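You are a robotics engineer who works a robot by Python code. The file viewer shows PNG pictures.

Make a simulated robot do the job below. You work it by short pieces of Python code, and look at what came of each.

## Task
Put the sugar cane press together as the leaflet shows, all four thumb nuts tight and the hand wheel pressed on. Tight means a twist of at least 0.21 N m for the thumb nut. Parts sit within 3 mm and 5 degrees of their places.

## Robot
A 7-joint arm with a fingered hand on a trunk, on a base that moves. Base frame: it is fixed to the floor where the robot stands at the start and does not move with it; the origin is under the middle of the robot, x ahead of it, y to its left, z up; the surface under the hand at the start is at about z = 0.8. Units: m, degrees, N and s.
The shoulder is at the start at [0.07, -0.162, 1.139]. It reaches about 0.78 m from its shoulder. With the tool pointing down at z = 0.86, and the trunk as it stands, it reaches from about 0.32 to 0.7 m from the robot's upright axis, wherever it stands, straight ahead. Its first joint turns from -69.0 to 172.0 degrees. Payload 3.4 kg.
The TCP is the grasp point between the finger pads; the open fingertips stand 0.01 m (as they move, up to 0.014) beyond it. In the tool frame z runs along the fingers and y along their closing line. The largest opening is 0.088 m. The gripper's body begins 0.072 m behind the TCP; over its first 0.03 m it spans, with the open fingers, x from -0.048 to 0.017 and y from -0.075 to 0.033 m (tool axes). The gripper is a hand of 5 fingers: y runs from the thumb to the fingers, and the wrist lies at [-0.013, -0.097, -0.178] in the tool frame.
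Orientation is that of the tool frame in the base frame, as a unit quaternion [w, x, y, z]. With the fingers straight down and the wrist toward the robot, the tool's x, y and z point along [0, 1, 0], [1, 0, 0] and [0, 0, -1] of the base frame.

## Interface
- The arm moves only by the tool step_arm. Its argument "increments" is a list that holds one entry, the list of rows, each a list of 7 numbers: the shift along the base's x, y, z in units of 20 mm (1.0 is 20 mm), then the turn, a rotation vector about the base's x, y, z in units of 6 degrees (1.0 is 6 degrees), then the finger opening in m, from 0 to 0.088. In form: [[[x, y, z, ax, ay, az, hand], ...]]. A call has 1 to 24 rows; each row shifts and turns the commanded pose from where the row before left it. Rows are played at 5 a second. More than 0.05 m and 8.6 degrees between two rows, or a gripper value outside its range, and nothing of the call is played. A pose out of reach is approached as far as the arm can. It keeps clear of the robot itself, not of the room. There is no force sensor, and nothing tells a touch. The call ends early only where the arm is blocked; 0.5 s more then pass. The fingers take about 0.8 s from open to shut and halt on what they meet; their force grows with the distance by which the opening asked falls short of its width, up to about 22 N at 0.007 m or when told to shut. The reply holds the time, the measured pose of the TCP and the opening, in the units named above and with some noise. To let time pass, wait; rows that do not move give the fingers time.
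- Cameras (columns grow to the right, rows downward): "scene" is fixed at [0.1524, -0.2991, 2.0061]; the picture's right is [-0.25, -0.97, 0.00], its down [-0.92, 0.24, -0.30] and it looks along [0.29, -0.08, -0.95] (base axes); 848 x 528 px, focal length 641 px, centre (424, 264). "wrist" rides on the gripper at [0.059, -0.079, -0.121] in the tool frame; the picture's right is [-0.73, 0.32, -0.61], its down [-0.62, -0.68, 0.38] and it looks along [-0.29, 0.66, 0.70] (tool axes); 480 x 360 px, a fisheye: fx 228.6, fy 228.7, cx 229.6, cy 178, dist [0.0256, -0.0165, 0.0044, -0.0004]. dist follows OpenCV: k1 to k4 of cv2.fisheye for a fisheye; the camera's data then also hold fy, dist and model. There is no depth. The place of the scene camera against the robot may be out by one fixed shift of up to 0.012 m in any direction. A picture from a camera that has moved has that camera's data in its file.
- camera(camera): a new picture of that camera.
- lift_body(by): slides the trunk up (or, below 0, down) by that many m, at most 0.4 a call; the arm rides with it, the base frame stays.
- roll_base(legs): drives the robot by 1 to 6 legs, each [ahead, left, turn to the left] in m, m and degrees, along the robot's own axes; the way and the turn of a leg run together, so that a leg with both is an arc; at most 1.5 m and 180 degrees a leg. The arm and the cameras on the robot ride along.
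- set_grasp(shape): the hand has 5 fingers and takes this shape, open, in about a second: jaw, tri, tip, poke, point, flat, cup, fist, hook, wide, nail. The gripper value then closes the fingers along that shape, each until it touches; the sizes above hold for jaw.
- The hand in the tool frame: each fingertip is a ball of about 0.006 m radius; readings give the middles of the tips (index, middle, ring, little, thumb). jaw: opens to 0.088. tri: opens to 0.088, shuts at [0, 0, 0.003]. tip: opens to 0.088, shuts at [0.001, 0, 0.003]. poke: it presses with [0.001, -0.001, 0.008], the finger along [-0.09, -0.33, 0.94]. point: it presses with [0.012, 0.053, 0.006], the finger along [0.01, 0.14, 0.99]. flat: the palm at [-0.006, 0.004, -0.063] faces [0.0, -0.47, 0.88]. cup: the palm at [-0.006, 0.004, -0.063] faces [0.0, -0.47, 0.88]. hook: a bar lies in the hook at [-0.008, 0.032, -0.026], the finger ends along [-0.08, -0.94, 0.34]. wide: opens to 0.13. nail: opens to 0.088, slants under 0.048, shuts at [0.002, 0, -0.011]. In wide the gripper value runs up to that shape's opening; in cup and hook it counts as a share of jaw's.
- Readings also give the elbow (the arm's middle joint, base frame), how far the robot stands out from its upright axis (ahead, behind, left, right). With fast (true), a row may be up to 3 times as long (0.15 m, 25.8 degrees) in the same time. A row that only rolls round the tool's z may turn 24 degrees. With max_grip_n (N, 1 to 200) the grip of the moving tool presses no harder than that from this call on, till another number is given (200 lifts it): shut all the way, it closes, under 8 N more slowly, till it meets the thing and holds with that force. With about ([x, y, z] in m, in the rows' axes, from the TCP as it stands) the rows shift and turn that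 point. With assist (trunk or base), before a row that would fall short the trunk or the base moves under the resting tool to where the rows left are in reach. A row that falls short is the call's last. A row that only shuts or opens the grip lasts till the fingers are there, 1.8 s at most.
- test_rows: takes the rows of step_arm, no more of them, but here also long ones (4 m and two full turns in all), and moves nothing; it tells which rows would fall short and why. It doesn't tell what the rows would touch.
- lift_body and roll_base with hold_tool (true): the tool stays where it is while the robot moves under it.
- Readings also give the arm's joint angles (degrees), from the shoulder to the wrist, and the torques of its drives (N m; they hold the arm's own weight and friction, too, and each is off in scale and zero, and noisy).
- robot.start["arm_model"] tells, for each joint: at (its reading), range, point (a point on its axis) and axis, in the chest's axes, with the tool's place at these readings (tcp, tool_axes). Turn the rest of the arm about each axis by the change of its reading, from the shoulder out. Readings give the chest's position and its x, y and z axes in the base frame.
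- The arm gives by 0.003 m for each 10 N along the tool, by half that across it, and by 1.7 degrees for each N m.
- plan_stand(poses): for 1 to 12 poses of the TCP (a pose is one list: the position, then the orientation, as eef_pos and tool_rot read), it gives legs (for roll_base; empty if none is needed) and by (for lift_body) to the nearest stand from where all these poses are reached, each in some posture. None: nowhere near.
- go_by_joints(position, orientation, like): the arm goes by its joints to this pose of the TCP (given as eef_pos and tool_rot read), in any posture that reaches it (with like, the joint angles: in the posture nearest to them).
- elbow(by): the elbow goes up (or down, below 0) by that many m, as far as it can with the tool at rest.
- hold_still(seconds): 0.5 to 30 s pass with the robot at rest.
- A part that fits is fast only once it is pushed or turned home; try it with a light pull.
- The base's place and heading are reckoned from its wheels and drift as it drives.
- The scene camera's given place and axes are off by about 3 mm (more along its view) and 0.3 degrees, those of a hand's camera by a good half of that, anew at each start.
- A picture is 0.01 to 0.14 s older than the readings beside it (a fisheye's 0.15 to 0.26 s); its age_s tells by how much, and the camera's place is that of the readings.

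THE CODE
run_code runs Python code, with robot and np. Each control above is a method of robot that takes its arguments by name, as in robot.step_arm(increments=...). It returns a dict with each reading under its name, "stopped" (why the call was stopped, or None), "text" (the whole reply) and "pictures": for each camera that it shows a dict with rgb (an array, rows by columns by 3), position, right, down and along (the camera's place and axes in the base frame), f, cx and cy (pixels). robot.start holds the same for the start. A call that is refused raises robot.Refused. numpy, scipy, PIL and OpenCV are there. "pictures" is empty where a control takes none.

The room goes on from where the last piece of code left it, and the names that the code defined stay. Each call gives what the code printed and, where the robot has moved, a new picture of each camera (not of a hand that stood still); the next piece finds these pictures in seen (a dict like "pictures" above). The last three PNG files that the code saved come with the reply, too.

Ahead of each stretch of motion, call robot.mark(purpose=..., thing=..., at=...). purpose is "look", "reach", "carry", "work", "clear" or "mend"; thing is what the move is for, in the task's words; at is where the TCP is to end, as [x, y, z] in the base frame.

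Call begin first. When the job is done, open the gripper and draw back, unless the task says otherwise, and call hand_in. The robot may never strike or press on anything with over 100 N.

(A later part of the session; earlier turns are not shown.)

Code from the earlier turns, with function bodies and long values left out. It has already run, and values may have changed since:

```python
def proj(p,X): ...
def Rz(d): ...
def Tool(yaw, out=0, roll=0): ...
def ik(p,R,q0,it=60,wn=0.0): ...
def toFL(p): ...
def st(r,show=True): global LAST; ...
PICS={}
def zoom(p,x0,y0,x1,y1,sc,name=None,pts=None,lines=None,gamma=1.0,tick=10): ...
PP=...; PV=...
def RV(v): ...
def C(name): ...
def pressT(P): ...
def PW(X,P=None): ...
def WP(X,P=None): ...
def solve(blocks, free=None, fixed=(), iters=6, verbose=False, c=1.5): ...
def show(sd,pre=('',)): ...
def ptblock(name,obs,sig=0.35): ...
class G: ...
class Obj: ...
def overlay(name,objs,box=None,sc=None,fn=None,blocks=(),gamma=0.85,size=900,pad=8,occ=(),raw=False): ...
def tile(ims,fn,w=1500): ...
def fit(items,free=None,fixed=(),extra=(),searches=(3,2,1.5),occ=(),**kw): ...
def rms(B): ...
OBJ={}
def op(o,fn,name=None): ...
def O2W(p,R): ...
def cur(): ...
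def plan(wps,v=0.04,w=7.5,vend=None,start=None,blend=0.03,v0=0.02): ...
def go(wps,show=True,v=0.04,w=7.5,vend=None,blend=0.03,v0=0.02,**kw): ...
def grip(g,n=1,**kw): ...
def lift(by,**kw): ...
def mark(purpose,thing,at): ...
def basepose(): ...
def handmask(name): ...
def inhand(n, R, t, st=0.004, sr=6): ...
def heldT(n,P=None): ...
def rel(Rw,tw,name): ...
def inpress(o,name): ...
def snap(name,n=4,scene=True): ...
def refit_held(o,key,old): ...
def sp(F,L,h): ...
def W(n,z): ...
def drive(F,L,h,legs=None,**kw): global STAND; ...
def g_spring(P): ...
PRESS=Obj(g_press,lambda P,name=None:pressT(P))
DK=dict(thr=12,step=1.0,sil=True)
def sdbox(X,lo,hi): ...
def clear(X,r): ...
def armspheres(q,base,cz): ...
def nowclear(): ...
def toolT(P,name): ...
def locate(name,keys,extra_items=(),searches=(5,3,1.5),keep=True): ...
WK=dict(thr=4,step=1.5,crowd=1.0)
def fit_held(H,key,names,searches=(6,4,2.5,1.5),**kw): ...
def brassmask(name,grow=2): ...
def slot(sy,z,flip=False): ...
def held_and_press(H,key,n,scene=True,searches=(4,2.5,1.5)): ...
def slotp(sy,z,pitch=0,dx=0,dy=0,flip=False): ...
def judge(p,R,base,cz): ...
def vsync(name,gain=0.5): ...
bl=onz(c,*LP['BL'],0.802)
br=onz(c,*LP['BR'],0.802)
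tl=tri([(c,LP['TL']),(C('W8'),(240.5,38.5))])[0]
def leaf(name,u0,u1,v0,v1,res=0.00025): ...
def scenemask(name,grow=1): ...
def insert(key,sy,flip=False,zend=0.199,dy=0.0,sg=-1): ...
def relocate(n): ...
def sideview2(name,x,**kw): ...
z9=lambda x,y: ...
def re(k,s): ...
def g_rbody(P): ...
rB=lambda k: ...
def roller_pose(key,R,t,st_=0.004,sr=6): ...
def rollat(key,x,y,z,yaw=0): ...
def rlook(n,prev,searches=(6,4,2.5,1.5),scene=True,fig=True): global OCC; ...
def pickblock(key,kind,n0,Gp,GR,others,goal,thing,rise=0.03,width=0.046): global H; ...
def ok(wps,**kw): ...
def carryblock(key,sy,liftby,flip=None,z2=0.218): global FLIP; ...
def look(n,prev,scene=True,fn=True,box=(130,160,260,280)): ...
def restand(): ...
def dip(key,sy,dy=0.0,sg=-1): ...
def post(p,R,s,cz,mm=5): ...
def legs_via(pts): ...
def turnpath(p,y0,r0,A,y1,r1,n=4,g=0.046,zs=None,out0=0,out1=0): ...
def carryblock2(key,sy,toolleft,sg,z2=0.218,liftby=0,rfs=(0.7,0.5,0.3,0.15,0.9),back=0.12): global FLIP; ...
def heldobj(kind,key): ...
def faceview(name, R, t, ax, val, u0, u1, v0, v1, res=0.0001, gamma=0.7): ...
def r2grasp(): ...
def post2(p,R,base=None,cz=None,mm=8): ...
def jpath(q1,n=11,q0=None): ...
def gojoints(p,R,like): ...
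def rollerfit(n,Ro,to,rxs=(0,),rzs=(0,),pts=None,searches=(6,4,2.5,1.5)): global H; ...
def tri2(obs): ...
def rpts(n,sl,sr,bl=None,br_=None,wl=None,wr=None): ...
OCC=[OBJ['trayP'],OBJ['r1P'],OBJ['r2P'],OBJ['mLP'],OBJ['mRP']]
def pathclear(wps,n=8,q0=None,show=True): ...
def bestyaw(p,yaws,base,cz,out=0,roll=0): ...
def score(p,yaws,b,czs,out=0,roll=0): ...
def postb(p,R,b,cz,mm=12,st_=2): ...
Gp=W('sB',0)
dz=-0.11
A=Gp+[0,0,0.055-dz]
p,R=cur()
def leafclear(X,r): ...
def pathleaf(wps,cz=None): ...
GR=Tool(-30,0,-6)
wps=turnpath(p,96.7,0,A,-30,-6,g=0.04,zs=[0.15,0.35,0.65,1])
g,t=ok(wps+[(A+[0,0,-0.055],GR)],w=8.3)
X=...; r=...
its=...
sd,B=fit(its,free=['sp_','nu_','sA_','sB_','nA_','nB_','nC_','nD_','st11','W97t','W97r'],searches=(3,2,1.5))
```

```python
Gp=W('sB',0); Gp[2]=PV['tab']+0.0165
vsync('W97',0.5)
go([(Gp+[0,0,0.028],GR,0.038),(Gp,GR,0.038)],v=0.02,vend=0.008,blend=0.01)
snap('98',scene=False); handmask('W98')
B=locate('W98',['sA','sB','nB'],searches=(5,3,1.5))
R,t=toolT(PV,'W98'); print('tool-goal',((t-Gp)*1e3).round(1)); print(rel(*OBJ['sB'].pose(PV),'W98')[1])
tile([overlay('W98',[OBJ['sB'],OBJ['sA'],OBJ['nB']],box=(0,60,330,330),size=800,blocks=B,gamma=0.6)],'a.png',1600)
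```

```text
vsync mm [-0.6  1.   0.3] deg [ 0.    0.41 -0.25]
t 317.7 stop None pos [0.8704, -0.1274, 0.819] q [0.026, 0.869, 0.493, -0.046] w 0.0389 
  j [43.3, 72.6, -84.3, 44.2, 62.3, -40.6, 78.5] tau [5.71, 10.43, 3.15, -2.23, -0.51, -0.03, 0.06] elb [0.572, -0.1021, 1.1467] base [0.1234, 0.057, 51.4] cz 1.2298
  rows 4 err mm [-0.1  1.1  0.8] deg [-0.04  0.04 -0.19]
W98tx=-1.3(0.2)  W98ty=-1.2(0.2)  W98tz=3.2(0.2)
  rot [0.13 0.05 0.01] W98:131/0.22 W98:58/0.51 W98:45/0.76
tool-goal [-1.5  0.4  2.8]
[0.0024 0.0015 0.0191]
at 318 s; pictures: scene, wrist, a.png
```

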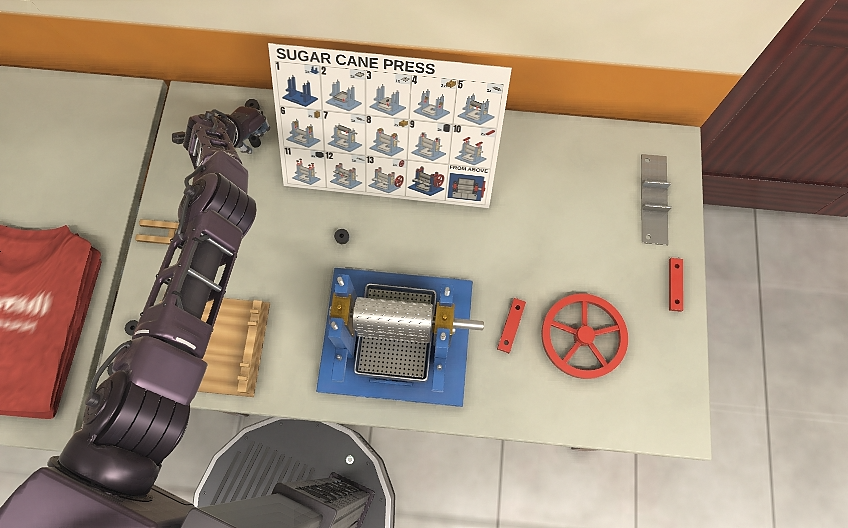

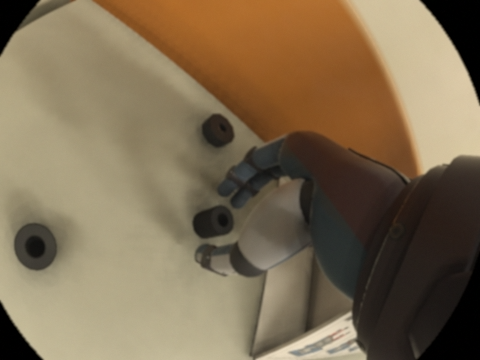

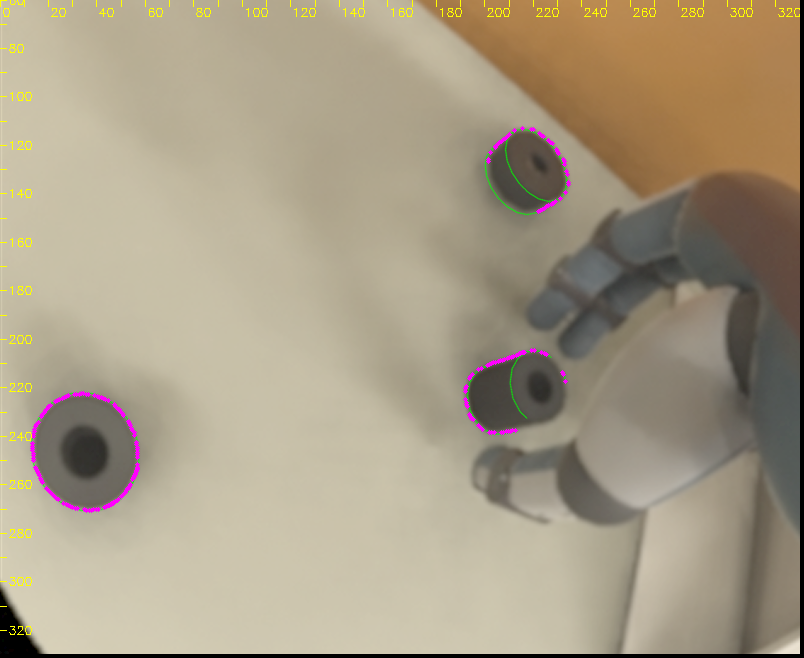

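```python
vsync('W98',0.9)
go([(Gp,GR,0.031)],v=0.005)
grip(0.0); print(LAST['fingertips'])
if LAST['gripper_width']>0.0165: grip(0.0); print(LAST['fingertips'])
mark('carry','rubber spring (left)',PW([0,0.085,0.203]))
Ro,to=rel(*OBJ['sB'].pose(PV),'W98'); to=np.array([0.0018,0,0.0163])
lift(0.11)
snap('99',scene=False); handmask('W99'); print(LAST['fingertips'])
def round_pose(key,R,t,st_=0.002,sr=4):
    pose=inhand(key,R,t,st_,sr); PP[key+'_rz']=(0,0); return pose
H=Obj(g_spring,round_pose('h99',Ro,to))
sd,B=fit([(H,'W99',dict(thr=6,step=1.0,crowd=0))],free=['h99'],searches=(5,3,1.5)); show(sd); rms(B)
tile([overlay('W99',[H],box=(170,170,260,270),size=600,blocks=B,gamma=0.45,raw=True)],'a.png',1600)
```

```text
vsync mm [-1.5  0.4  2.8] deg [ 0.02  0.09 -0.07]
t 318.4 stop None pos [0.8717, -0.1274, 0.8176] q [0.027, 0.869, 0.493, -0.045] w 0.0288 
  j [43.0, 71.9, -84.2, 42.8, 62.8, -40.1, 77.8] tau [5.96, 10.57, 2.92, -1.91, -0.47, 0.01, 0.07] elb [0.5708, -0.0968, 1.142] base [0.1234, 0.057, 51.4] cz 1.2298
  rows 1 err mm [ 1.2  1.1 -0.6] deg [-0.08 -0.12 -0.18]
t 319.7 stop None pos [0.8718, -0.1273, 0.8177] q [0.027, 0.869, 0.493, -0.045] w 0.0143 
  j [43.0, 71.9, -84.2, 42.9, 62.8, -40.1, 77.8] tau [5.88, 10.23, 2.99, -2.16, -0.4, -0.03, 0.0] elb [0.5708, -0.0968, 1.142] base [0.1234, 0.057, 51.4] cz 1.2298
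  rows 1 err mm [ 1.3  1.2 -0.5] deg [-0.08 -0.12 -0.18]
[[0.0082, 0.0113, 0.0026], [-0.0075, 0.0118, 0.0031], [-0.0207, -0.0051, -0.0484], [-0.0301, -0.0069, -0.0534], [0.0009, -0.0121, 0.0007]]
t 321.7 stop None pos [0.8726, -0.1279, 0.9262] q [0.027, 0.869, 0.493, -0.045] w 0.0128 
  j [42.9, 72.2, -83.5, 43.1, 62.6, -40.5, 77.6] tau [6.65, 10.6, 3.13, -1.73, -0.49, -0.1, 0.05] elb [0.5701, -0.0995, 1.2487] base [0.1234, 0.057, 51.4] cz 1.337
  cmd-meas mm [ 2.1  0.6 -2. ]
[[0.0059, 0.0123, 0.0041], [-0.0075, 0.0118, 0.0031], [-0.0216, -0.0048, -0.0547], [-0.0304, -0.0055, -0.0594], [-0.0002, -0.0126, 0.0017]]
h99_rx=0.47(3.71)  h99_ry=0.17(3.09)  h99_tx=0.7(0.5)  h99_ty=-1.1(1.1)  h99_tz=0.9(1.6)
W99:22/0.12
at 322 s; pictures: scene, wrist, a.png
```

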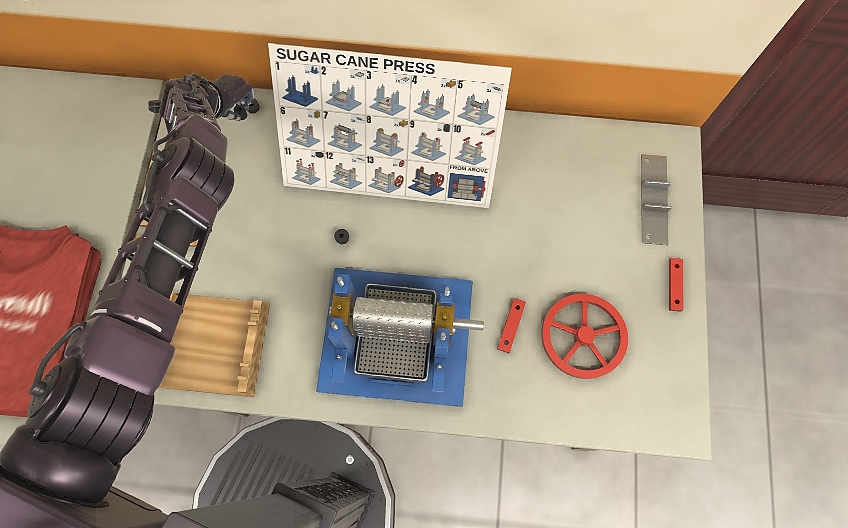

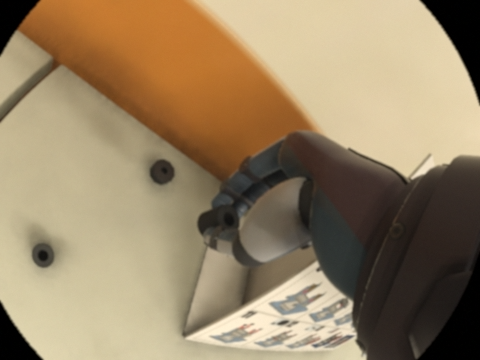

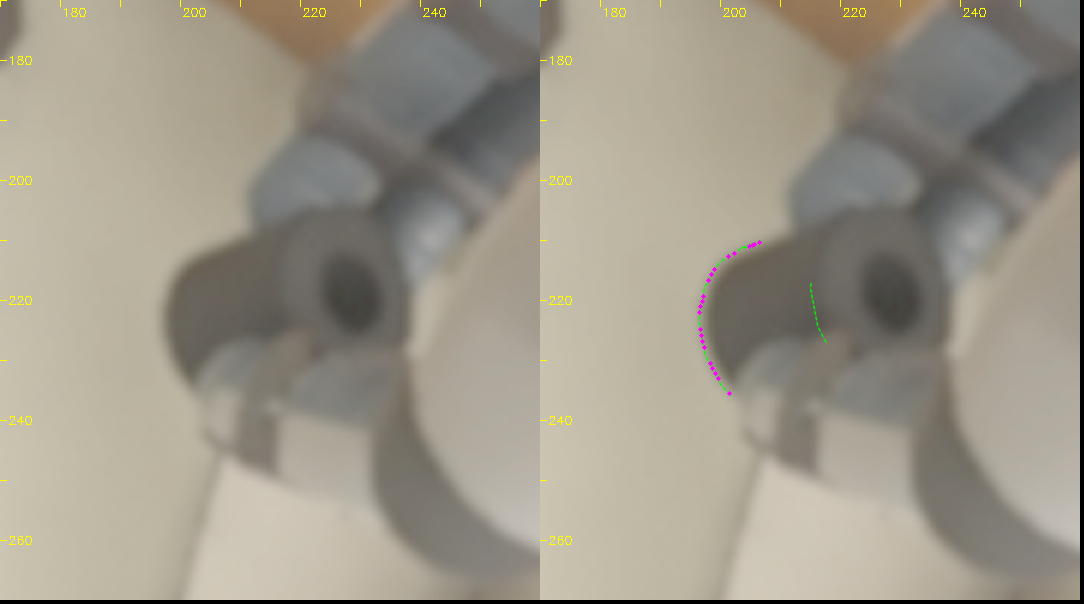

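```python
def g_spring2(P):
    g=g_spring(P); g.circ((0,0,P['sp_h']),2,0.0045,12); return g
def pinchprior(key,x=0.0003,y=-0.0003,z=0.003,s=0.0007):
    def f(P):
        R,t=heldT(key,P); d=R[:,2]; c=t+d*(z-t[2])/d[2]; return (c[:2]-[x,y])/s
    f.lin=True; return f
def fit_spring(n,hole,Ro,to,searches=(3,1.5)):
    global H
    H=Obj(g_spring,round_pose('h'+n,Ro,to))
    pb=[ptblock('W'+n,[(op(H,lambda P:[0,0,P['sp_h']],'W'+n),hole)],0.5),pinchprior('h'+n)]
    solve(pb,free=['h'+n])
    sd,B=fit([(H,'W'+n,dict(thr=6,step=1.0,sil=True))],free=['h'+n],extra=pb,searches=searches); show(sd); rms(B); R_,t_=heldT('h'+n); print((t_*1e3).round(1),R_[:,2].round(3)); return B
PICS['W99']['mask'][200:226,195:238]=False
B=fit_spring('99',(228.5,218.7),Ro,to)
tile([overlay('W99',[Obj(g_spring2,H.pose)],box=(170,170,260,270),size=500,blocks=B,gamma=0.45,raw=True)],'a.png',1600)
for s in((-0.005,0.21,46),(-0.02,0.19,46)):
    b=sp(*s); print(s)
    for nm,pp_,R_,cz in(('sA',W('sA',0.016),Tool(-25,0,-6),1.13),('L',PW([0,0.085,0.22]),Tool(-105,0,-6),1.337),('R',PW([0,-0.085,0.22]),Tool(-105,0,-6),1.33)):
        print(' ',nm,cz); postb(pp_,R_,b,cz,st_=1)
```

```text
h99_rx=1.72(1.91)  h99_ry=2.63(1.29)  h99_tx=-0.1(0.3)  h99_ty=0.6(0.5)  h99_tz=3.2(0.7)
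W99:44/0.28
[ 1.9 -0.4 13. ] [-0.108  0.053 -0.993]
(-0.005, 0.21, 46)
  sA 1.13
    [  89   72 -134   44   85  -38   59] 13 94 [0.52 0.02 1.11]
    [  82   73 -119   44   78  -41   59] 27 94 [0.51 0.02 1.1 ]
    [  72   74 -103   44   71  -44   57] 36 94 [0.51 0.01 1.09]
    [ 62  75 -85  44  65 -47  56] 33 94 [0.51 0.01 1.08]
    [ 52  74 -68  44  59 -50  54] 30 94 [0.5  0.   1.07]
    [ 44  73 -53  44  53 -53  51] 28 94 [0.5  0.   1.06]
    [ 38  71 -39  44  48 -55  49] 25 94 [0.5  0.   1.05]
    [ 33  68 -28  44  42 -58  46] 23 94 [0.5  0.01 1.04]
  L 1.337
    [  10  118 -103  109   74  -33  157] 15 76 [ 0.42 -0.08  1.45]
    [  22  119 -108  109   72  -40  153] 18 76 [ 0.39 -0.1   1.45]
    [  34  122 -113  109   71  -46  150] 21 76 [ 0.37 -0.12  1.45]
    [  44  124 -116  109   69  -53  147] 22 76 [ 0.35 -0.13  1.44]
    [  53  127 -118  109   67  -59  144] 20 76 [ 0.32 -0.14  1.43]
    [  61  130 -119  109   64  -65  141] 15 76 [ 0.3  -0.16  1.41]
  R 1.33
    [ -17   97 -123   77 -115  -16   -2] 23 76 [ 0.45 -0.08  1.35]
(-0.02, 0.19, 46)
  sA 1.13
    [  79   63 -127   27   99  -39   46] 19 94 [0.51 0.05 1.08]
    [  76   64 -116   27   91  -41   46] 24 94 [0.51 0.05 1.08]
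    [  72   65 -105   27   83  -43   46] 24 94 [0.5  0.04 1.07]
    [ 68  65 -94  27  76 -45  45] 24 94 [0.5  0.04 1.07]
    [ 64  65 -82  27  69 -47  45] 24 94 [0.5  0.04 1.07]
    [ 60  65 -71  27  62 -48  43] 24 94 [0.5  0.04 1.06]
    [ 56  64 -60  27  55 -50  42] 24 94 [0.5  0.04 1.06]
    [ 53  63 -49  27  48 -52  40] 24 94 [0.5  0.04 1.05]
    [ 51  62 -39  27  42 -53  39] 24 94 [0.5  0.04 1.05]
    [ 49  60 -30  27  35 -54  37] 24 94 [0.5  0.04 1.04]
    [ 47  59 -21  27  29 -55  35] 24 94 [0.49 0.05 1.04]
  L 1.337
    [-18 117 -85 108  82 -23 159] 13 76 [ 0.44 -0.05  1.45]
    [ -5 117 -91 108  80 -29 156] 15 76 [ 0.42 -0.07  1.45]
    [  8 117 -97 108  78 -36 154] 17 76 [ 0.4  -0.09  1.45]
    [  21  118 -103  108   76  -43  152] 20 76 [ 0.38 -0.11  1.45]
    [  32  120 -108  108   74  -50  149] 22 76 [ 0.36 -0.13  1.44]
    [  43  122 -112  108   71  -56  147] 24 76 [ 0.34 -0.14  1.43]
    [  53  124 -115  108   69  -63  144] 18 76 [ 0.31 -0.16  1.42]
    [  62  127 -117  108   66  -69  141] 12 76 [ 0.29 -0.17  1.4 ]
  R 1.33
    [ -25  100 -111   78 -127  -14   10] 35 76 [ 0.43 -0.09  1.36]
    [  63  129 -134   78   80  -43  111] 12 76 [ 0.27 -0.17  1.39]
    [  68  133 -132   78   76  -48  110] 14 76 [ 0.25 -0.18  1.39]
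at 322 s; pictures: a.png
```

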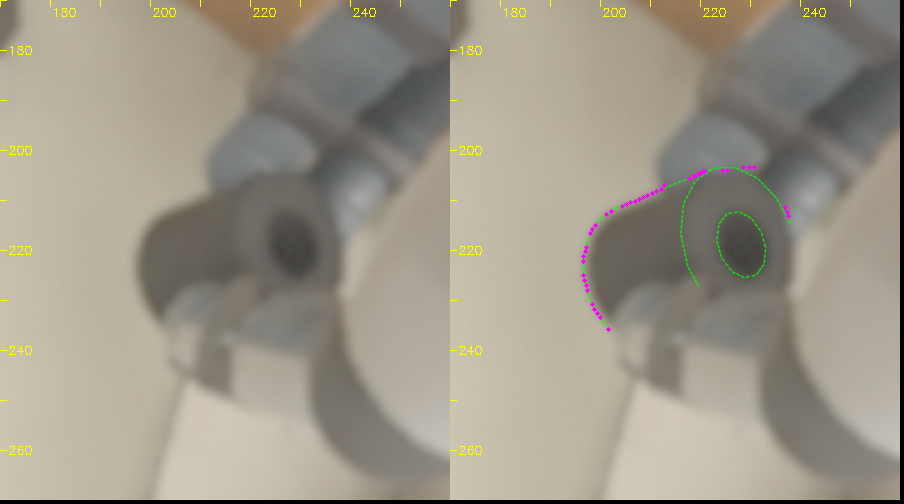

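```python
lg,Fm=legs_via([(-0.005,0.21,46)])
drive(0,0,0,legs=lg)
def roundat(key,X,yaw,tilt=(0,0)):
    """tool pose that puts the held round thing's bottom centre at press point X, axis upright, hand heading yaw"""
    Ro,to=heldT(key); R=Tool(yaw); a=R@Ro[:,2]; tgt=pressT(PV)[0]@np.array([np.tan(np.radians(tilt[0])),np.tan(np.radians(tilt[1])),1.]); tgt/=np.linalg.norm(tgt)
    c=np.cross(a,tgt); R=RV(c/(np.linalg.norm(c)+1e-12)*np.arctan2(np.linalg.norm(c),a@tgt))@R
    return PW(X)-R@to,R
YW=-108
p,R=cur(); print(WP(p))
P1=roundat('h99',[0,0.085,0.255],YW); P2=roundat('h99',[0,0.085,0.212],YW); P3=roundat('h99',[0,0.085,0.187],YW)
for (y1,y2) in((-40,-65),(-45,-80),(-36,-55)):
    wps=[(PW([0.15,0.27,0.21]),Tool(y1,0,-5)),(PW([0.03,0.16,0.275]),Tool(y2,0,-5)),P1,P2]
    g,t=ok(wps+[P3],v=0.035,vend=0.005,blend=0.012); print(g,t)
    if g: break
if g:
    go(wps,v=0.035,vend=0.005,blend=0.012); print(nowclear(),LAST['fingertips'])
    snap('100'); handmask('W100'); refit_held(H,'h100','h99')
    locate('W100',['press'],[(OBJ['tLP'],'W100',WK)],searches=(10,6,4,2.5,1.5)); print('IN PRESS',*inpress(H,'W100'))
    tile([overlay('W100',[Obj(g_spring2,H.pose),OBJ['tLP'],PRESS],box=(140,160,260,280),size=700,gamma=0.5,raw=True,occ=OCC)],'a.png',1600)
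```

```text
legs [[0.075, 0.132, -6.075]] max F 0.092
t 323.5 stop None pos [0.7954, -0.0612, 0.9276] q [0.025, 0.894, 0.445, -0.046] w 0.0128 
  j [43.0, 72.4, -83.5, 43.5, 62.4, -40.6, 77.9] tau [5.42, 9.92, 3.42, -2.33, -0.33, 0.09, -0.03] elb [0.4979, -0.0019, 1.2522] base [0.0738, 0.2039, 45.0] cz 1.3364
resync mm [-1.9  1.5 -1.1] deg [-0.07 -0.1   0.06]
base F,L [-0.007  0.212  0.   ] 45.7
[0.2817 0.3729 0.1254]
True every row is in reach
t 328.4 stop None pos [0.4297, -0.2292, 1.0261] q [0.018, 0.985, -0.159, -0.057] w 0.0112 
  j [39.9, 122.8, -112.3, 109.5, 70.2, -56.2, 150.8] tau [-3.5, 8.99, 1.83, -1.25, -0.25, -0.54, 0.02] elb [0.359, -0.1276, 1.4411] base [0.0738, 0.204, 45.0] cz 1.3354
  rows 19 err mm [ 2.4  1.  -0.7] deg [-0.04 -0.06  0.34]
84 [[0.0089, 0.0094, 0.0034], [-0.0052, 0.0122, 0.0036], [-0.0216, -0.0048, -0.0547], [-0.0304, -0.0055, -0.0594], [0.0033, -0.0118, 0.0026]]
W100tx=0.0(1.5)  W100ty=0.1(1.5)  W100tz=-0.6(0.3)  st12a=0.48(0.10)  st12x=-6.3(1.6)  st12y=-0.1(1.6)
  rot [ 0.01  0.02 -0.01] W100:411/0.38 W100:88/0.56
IN PRESS [ -0.6  87.3 210.2] [  0.1  -0.2 -57.4]
at 328 s; pictures: scene, wrist, a.png
```

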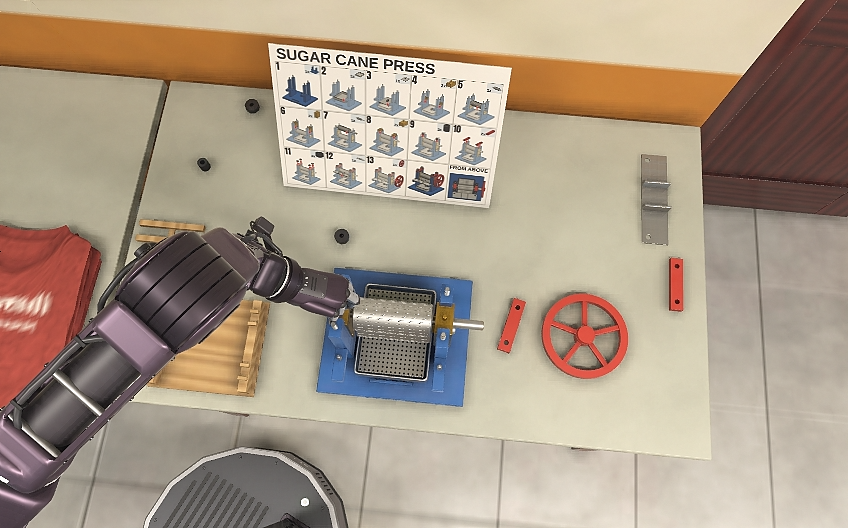

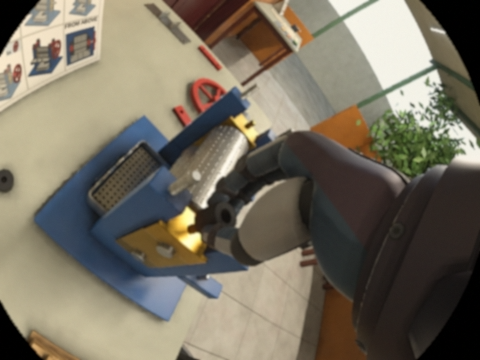

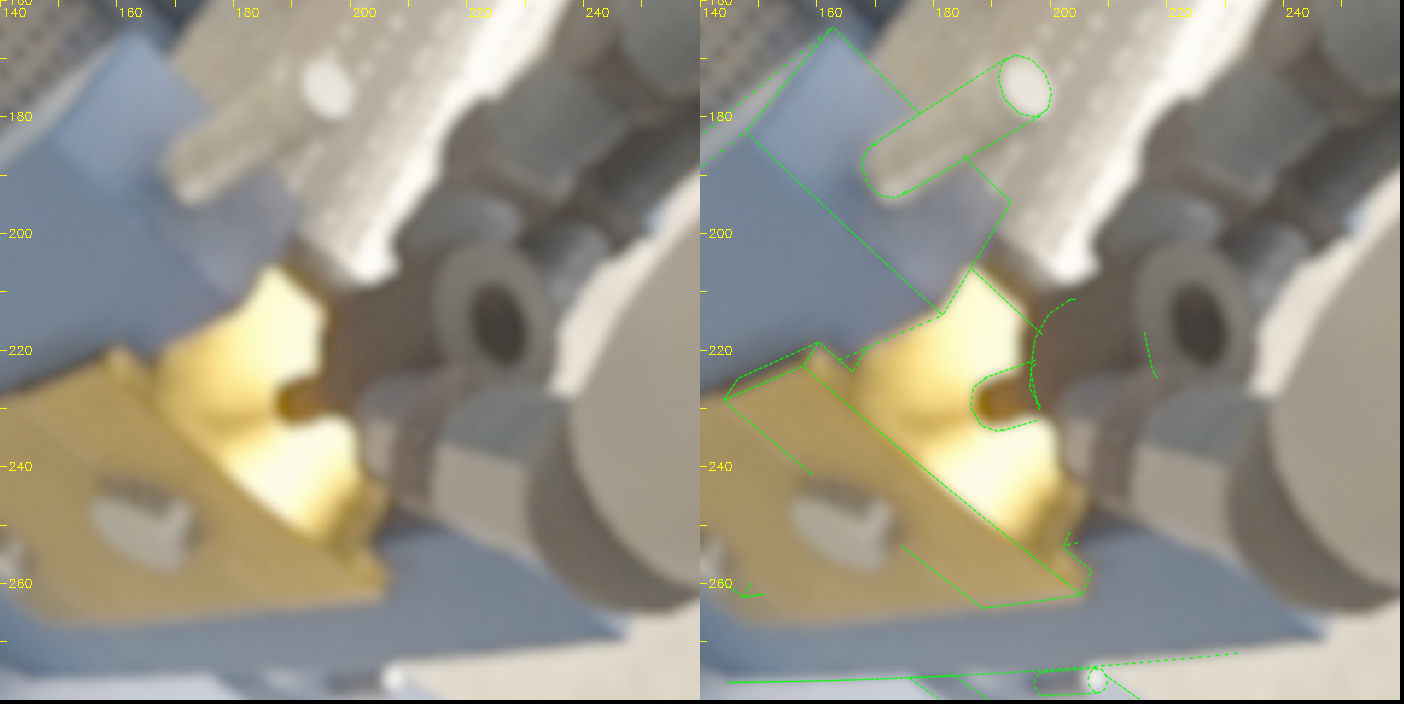

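```python
def fit_spring(n,hole,Ro,to,searches=(3,1.5),sel=None):
    global H
    H=Obj(g_spring,round_pose('h'+n,Ro,to)); ft=np.array(PICS['W'+n]['read']['fingertips']); c=((ft[0]+ft[1])/2+ft[4])/2
    pb=[ptblock('W'+n,[(op(H,lambda P:[0,0,P['sp_h']],'W'+n),hole)],0.5),pinchprior('h'+n,c[0],c[1]-0.0003,0.003,0.0008)]
    solve(pb,free=['h'+n])
    u=proj(C('W'+n),H.pose(PV,'W'+n)[1]).astype(int); PICS['W'+n]['mask'][u[1]-16:u[1]+4,u[0]-16:u[0]+32]=False
    sd,B=fit([(H,'W'+n,dict(thr=8,step=1.0,sil=True,sel=sel))],free=['h'+n],extra=pb,searches=searches); show(sd); rms(B); R_,t_=heldT('h'+n); print((t_*1e3).round(1),R_[:,2].round(3),'pinch',(c*1e3).round(1)); return B
def axisinpress(o,name):
    R,t=o.pose(PV,name); Rp,tp=pressT(PV); a=Rp.T@R[:,2]; return (WP(t)*1e3).round(1),np.degrees(np.arctan2(a[:2],a[2])).round(1)
B=fit_spring('100',(225.4,215.5),*heldT('h99'),sel=lambda I,u:(u[:,0]<207)&(u[:,1]<222))
print(axisinpress(H,'W100'))
tile([overlay('W100',[Obj(g_spring2,H.pose),OBJ['tLP']],box=(170,190,250,250),size=700,gamma=0.5,raw=True,occ=[PRESS],blocks=B),overlay('S100',[H,OBJ['tLP']],box=(320,290,365,330),size=500,raw=True,occ=[PRESS])],'a.png',1600)
```

```text
h100_rx=1.31(2.18)  h100_ry=-0.14(1.51)  h100_tx=1.9(0.4)  h100_ty=2.8(0.6)  h100_tz=-0.1(0.8)
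W100:13/0.24
[ 5.3 -0.2 12.8] [-0.129  0.062 -0.99 ] pinch [ 2.6 -0.5  3. ]
(array([  2.7,  87.3, 210.1]), array([-1.4, -0.6]))
at 328 s; pictures: a.png
```

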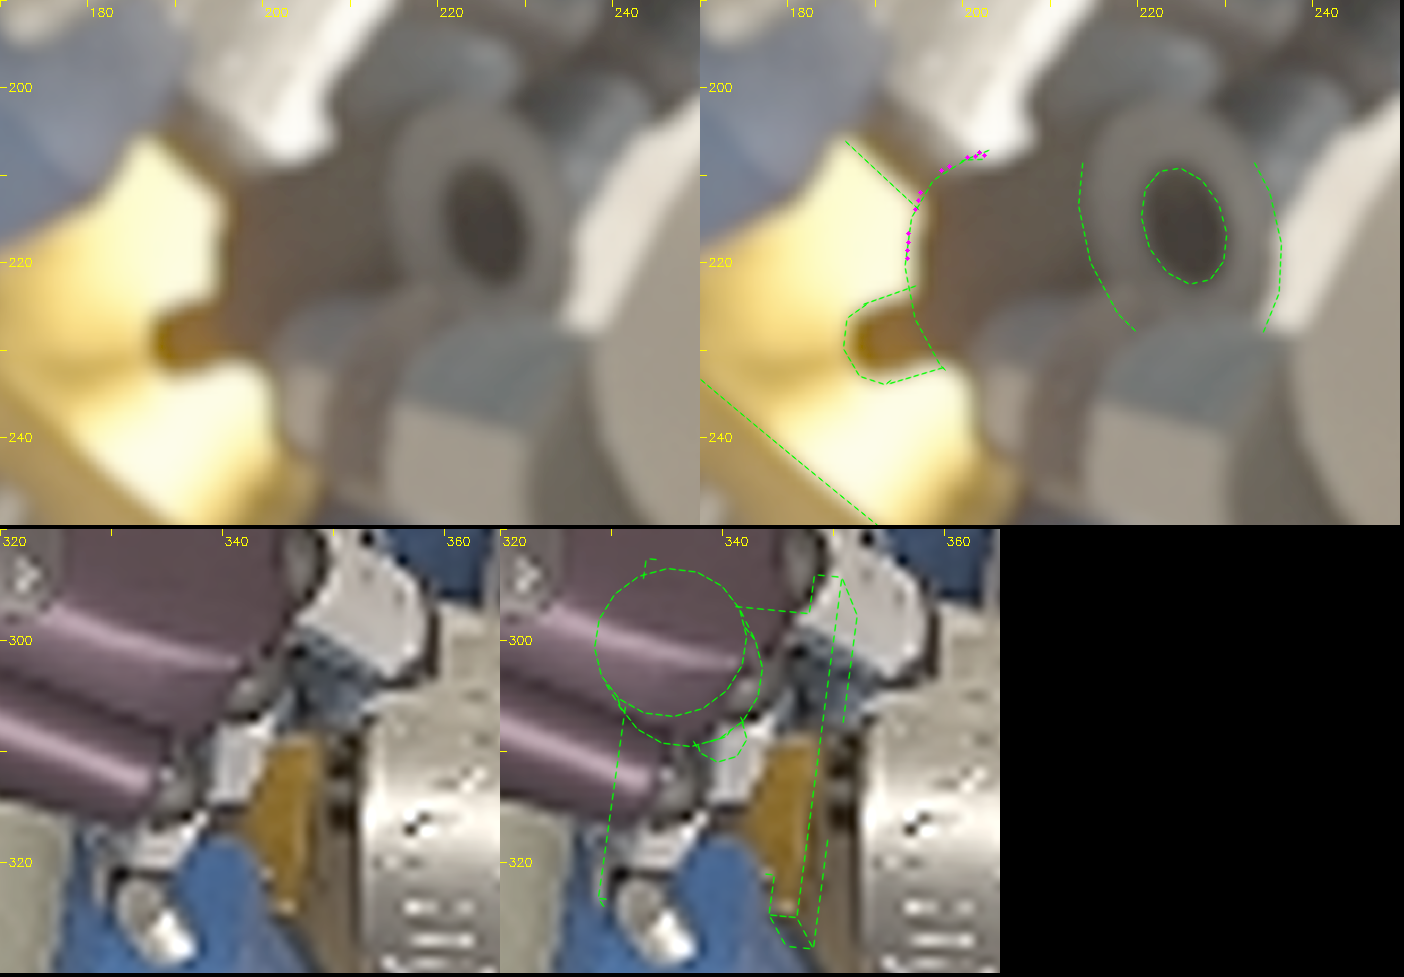

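```python
def pinat(k): return np.array([PV[k+'_tx'],PV[k+'_ty']])
vsync('W100',0.7)
go([roundat('h100',[*pinat('tLP'),0.206],YW),roundat('h100',[*pinat('tLP'),0.202],YW)],v=0.005,w=3,vend=0.003,blend=0); print(LAST['fingertips'])
snap('101',scene=False); handmask('W101'); refit_held(H,'h101','h100')
locate('W101',['press'],[(OBJ['tLP'],'W101',WK)],searches=(5,3,1.5)); print(axisinpress(H,'W101'))
tile([overlay('W101',[Obj(g_spring2,H.pose),OBJ['tLP']],box=(170,190,250,250),size=700,gamma=0.5,raw=True,occ=[PRESS])],'a.png',1600)
```

```text
vsync mm [ 1.   1.5 -1.8] deg [-0.05 -0.17  0.35]
t 329.5 stop None pos [0.4252, -0.2293, 1.0191] q [0.021, 0.984, -0.163, -0.071] w 0.0112 
  j [39.9, 121.1, -113.1, 108.4, 71.5, -56.5, 150.4] tau [-2.88, 9.01, 1.31, -1.44, -0.15, -0.4, -0.05] elb [0.3673, -0.1258, 1.433] base [0.0738, 0.204, 45.0] cz 1.3354
  rows 3 err mm [-0.   0.2  2.1] deg [-0.03  0.27 -0.33]
[[0.0071, 0.0117, 0.0041], [-0.0081, 0.0083, 0.0019], [-0.0216, -0.0048, -0.0547], [-0.0304, -0.0055, -0.0594], [0.0092, -0.0121, 0.0009]]
W101tx=-0.7(0.2)  W101ty=2.3(0.2)  W101tz=-0.3(0.3)
  rot [ 0.02  0.07 -0.03] W101:417/0.45 W101:85/0.54
(array([ -1.4,  87.7, 202.8]), array([ 0.3, -0.1]))
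at 329 s; pictures: scene, wrist, a.png
```

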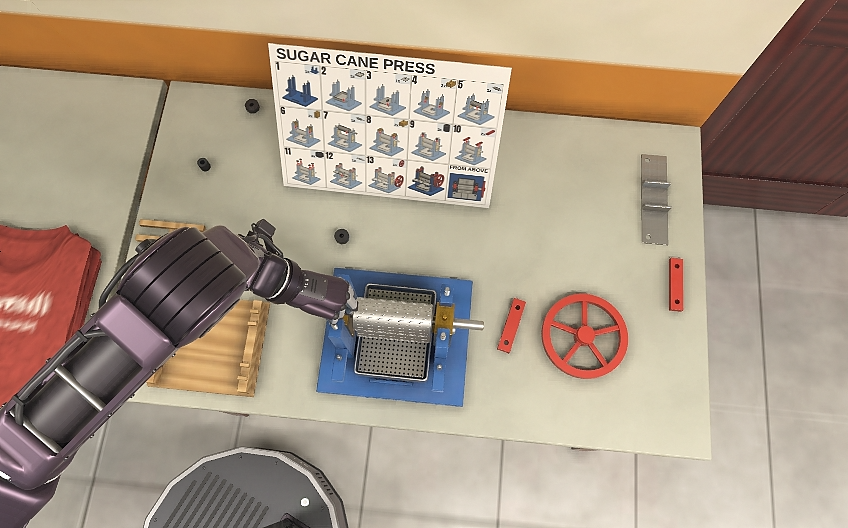

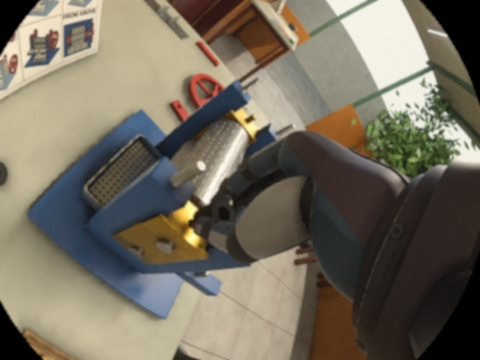

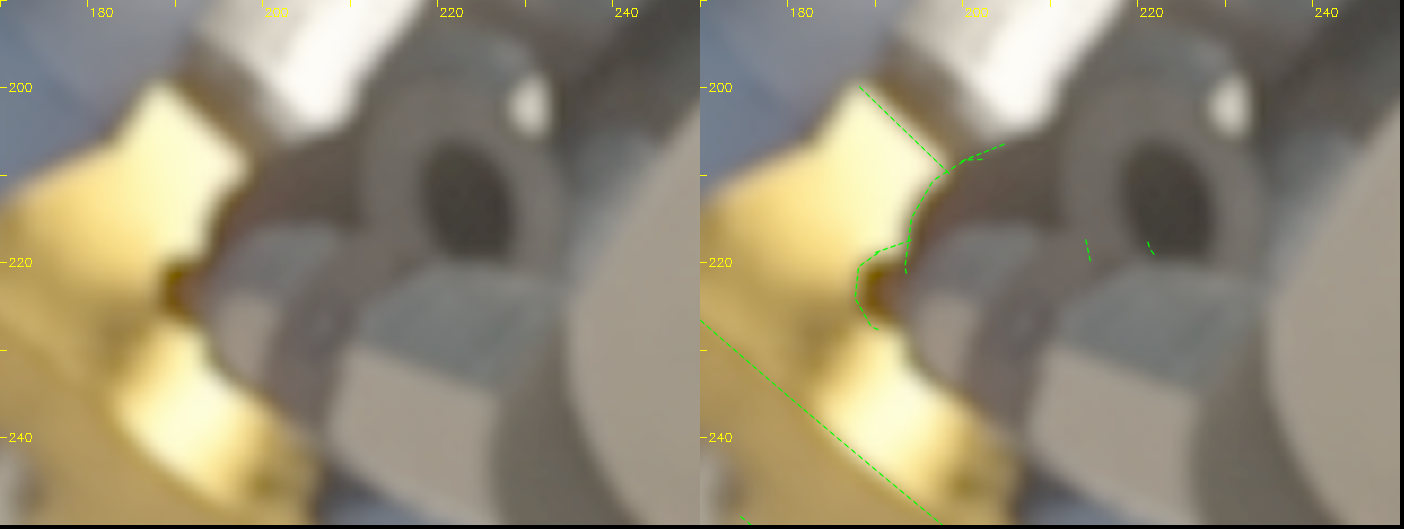

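```python
snap('102',scene=False); handmask('W102'); print(PICS['W102']['read']['fingertips'],PICS['W102']['read']['time_s'])
locate('W102',['press'],[(OBJ['tLP'],'W102',WK)],searches=(5,3,1.5))
tile([zoom(PICS['W101'],170,175,260,255,7,gamma=0.5),zoom(PICS['W102'],170,175,260,255,7,gamma=0.5)],'a.png',1600)
```

```text
[[0.0071, 0.0117, 0.0041], [-0.0081, 0.0083, 0.0019], [-0.0216, -0.0048, -0.0547], [-0.0304, -0.0055, -0.0594], [0.0092, -0.0121, 0.0009]] 329.5
W102tx=-0.7(0.2)  W102ty=2.3(0.2)  W102tz=-0.3(0.3)
  rot [ 0.02  0.07 -0.03] W102:419/0.46 W102:85/0.51
at 329 s; pictures: a.png
```

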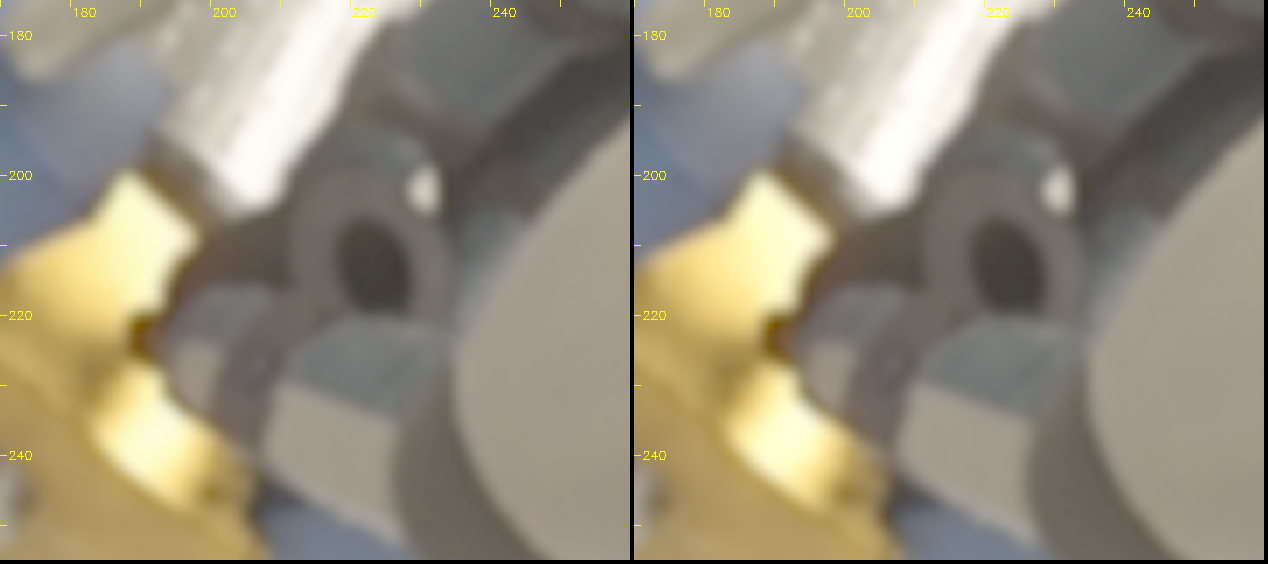

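```python
def fit_spring2(n,hole,Ro,to,sel=None,searches=(3,1.5),y0=-0.0005):
    global H
    H=Obj(g_spring,round_pose('h'+n,Ro,to,0.004,3))
    def pr(P):
        R,t=heldT('h'+n,P); d=R[:,2]; c=t+d*(0.003-t[2])/d[2]; return np.array([(c[1]-y0)/0.0008,(t[2]-to[2])/0.0007])
    pb=[ptblock('W'+n,[(op(H,lambda P:[0,0,P['sp_h']],'W'+n),hole)],0.4),pr]
    solve(pb,free=['h'+n])
    u=proj(C('W'+n),H.pose(PV,'W'+n)[1]).astype(int); PICS['W'+n]['mask'][u[1]-16:u[1]+4,u[0]-16:u[0]+32]=False
    sd,B=fit([(H,'W'+n,dict(thr=8,step=1.0,sil=True,sel=sel))],free=['h'+n],extra=pb,searches=searches); rms(B); R_,t_=heldT('h'+n); print((t_*1e3).round(1),R_[:,2].round(3),'in press',*axisinpress(H,'W'+n)); return B
B=fit_spring2('101',(223.3,213.2),*heldT('h100'),sel=lambda I,u:(u[:,0]<207)&(u[:,1]<217))
vsync('W101',0.8)
go([roundat('h101',[*pinat('tLP'),0.2015],YW)],v=0.005,w=3,max_grip_n=6); print(LAST['fingertips'])
snap('103',scene=False); refit_held(H,'h103','h101')
locate('W103',['press'],[(OBJ['tLP'],'W103',WK)],searches=(5,3,1.5)); print(axisinpress(H,'W103'))
PICS['W103']['mask'][190:230,185:240]=False
tile([overlay('W103',[Obj(g_spring2,H.pose),OBJ['tLP']],box=(170,185,250,250),size=700,gamma=0.5,raw=True,occ=[PRESS])],'a.png',1600)
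```

```text
W101:15/0.24
[ 6.  -0.6 12.5] [-0.058  0.099 -0.993] in press [ -0.6  88.2 202.9] [ 4.4 -2. ]
vsync mm [-0.1  2.6  0.8] deg [ 0.14  0.23 -0.44]
t 330.4 stop None pos [0.4226, -0.2308, 1.0178] q [0.044, 0.986, -0.159, -0.034] w 0.0145 
  j [41.6, 121.3, -115.6, 111.4, 63.2, -57.5, 159.4] tau [-3.56, 8.37, 1.76, -1.38, -0.1, -0.44, -0.03] elb [0.3624, -0.1291, 1.4316] base [0.0738, 0.204, 45.0] cz 1.3374
  rows 2 err mm [-1.  -1.8  1.8] deg [ 0.01 -0.29  0.17]
[[0.0081, 0.0098, 0.0033], [-0.0082, 0.0123, 0.0023], [-0.0216, -0.0048, -0.0547], [-0.0304, -0.0055, -0.0594], [-0.0033, -0.0134, 0.0014]]
W103tx=0.6(0.2)  W103ty=1.8(0.2)  W103tz=-0.8(0.3)
  rot [ 0.17 -0.01 -0.06] W103:453/0.50 W103:91/0.52
(array([ -0.3,  84.9, 201.4]), array([-0.1, -0.2]))
at 330 s; pictures: scene, wrist, a.png
```

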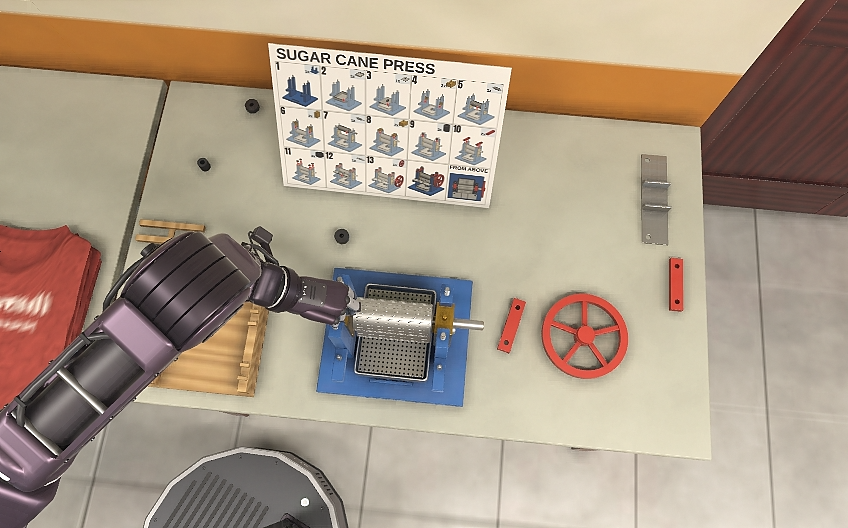

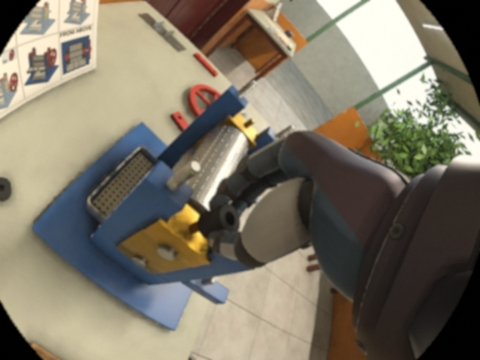

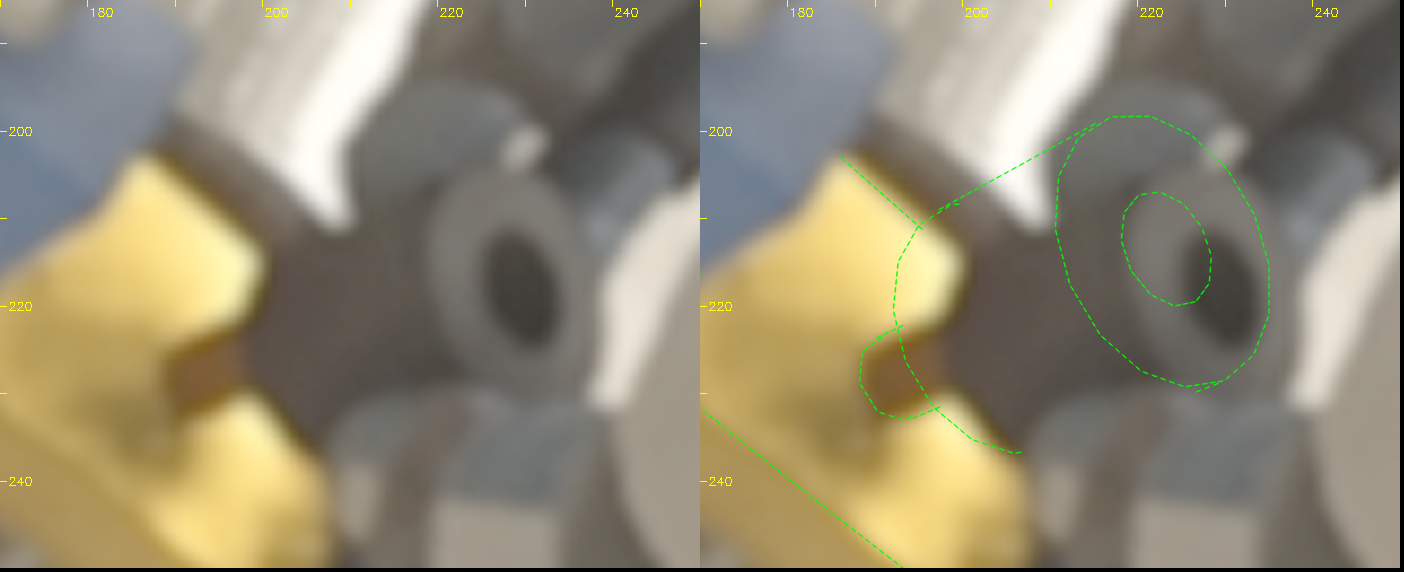

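```python
B=fit_spring2('103',(229.4,218.6),*heldT('h99'),sel=lambda I,u:(u[:,0]<208)&((u[:,1]<221)|(u[:,1]>230))&(u[:,1]>211.5))
tile([overlay('W103',[Obj(g_spring2,H.pose),OBJ['tLP']],box=(170,185,250,250),size=700,gamma=0.5,raw=True,occ=[PRESS],blocks=B)],'b.png',1600)
vsync('W103',0.8)
go([roundat('h103',[*pinat('tLP'),0.2015],YW)],v=0.005,w=3); print(LAST['fingertips'])
snap('104',scene=False); refit_held(H,'h104','h103')
locate('W104',['press'],[(OBJ['tLP'],'W104',WK)],searches=(5,3,1.5)); print(axisinpress(H,'W104'))
PICS['W104']['mask'][190:230,185:240]=False
tile([overlay('W104',[Obj(g_spring2,H.pose),OBJ['tLP']],box=(170,185,250,250),size=700,gamma=0.5,raw=True,occ=[PRESS])],'a.png',1600)
```

```text
W103:12/0.18
[ 2.3 -1.  12.6] [-0.142  0.096 -0.985] in press [ -4.   85.2 201.6] [-4.9 -0.2]
vsync mm [-0.2 -0.4 -0.1] deg [ 0.15 -0.12  0.04]
t 331.2 stop None pos [0.4259, -0.2327, 1.0176] q [0.037, 0.984, -0.158, -0.078] w 0.0163 
  j [40.5, 119.6, -113.5, 107.4, 70.2, -58.7, 150.9] tau [-2.26, 8.12, 2.35, -1.59, -0.33, -0.09, 0.07] elb [0.3748, -0.1249, 1.4294] base [0.0737, 0.204, 45.0] cz 1.3366
  rows 2 err mm [-2.1 -1.8  1.6] deg [-0.07 -0.    0.24]
[[0.0066, 0.0113, 0.003], [-0.0081, 0.0125, 0.0017], [-0.0207, -0.0041, -0.054], [-0.0311, -0.0046, -0.0581], [-0.002, -0.0138, 0.0019]]
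W104tx=0.8(0.2)  W104ty=2.1(0.2)  W104tz=-0.9(0.3)
  rot [-0.02  0.02 -0.15] W104:423/0.56 W104:99/0.54
(array([ -1.2,  84.4, 202. ]), array([-0.2,  0.2]))
at 331 s; pictures: scene, wrist, b.png, a.png
```

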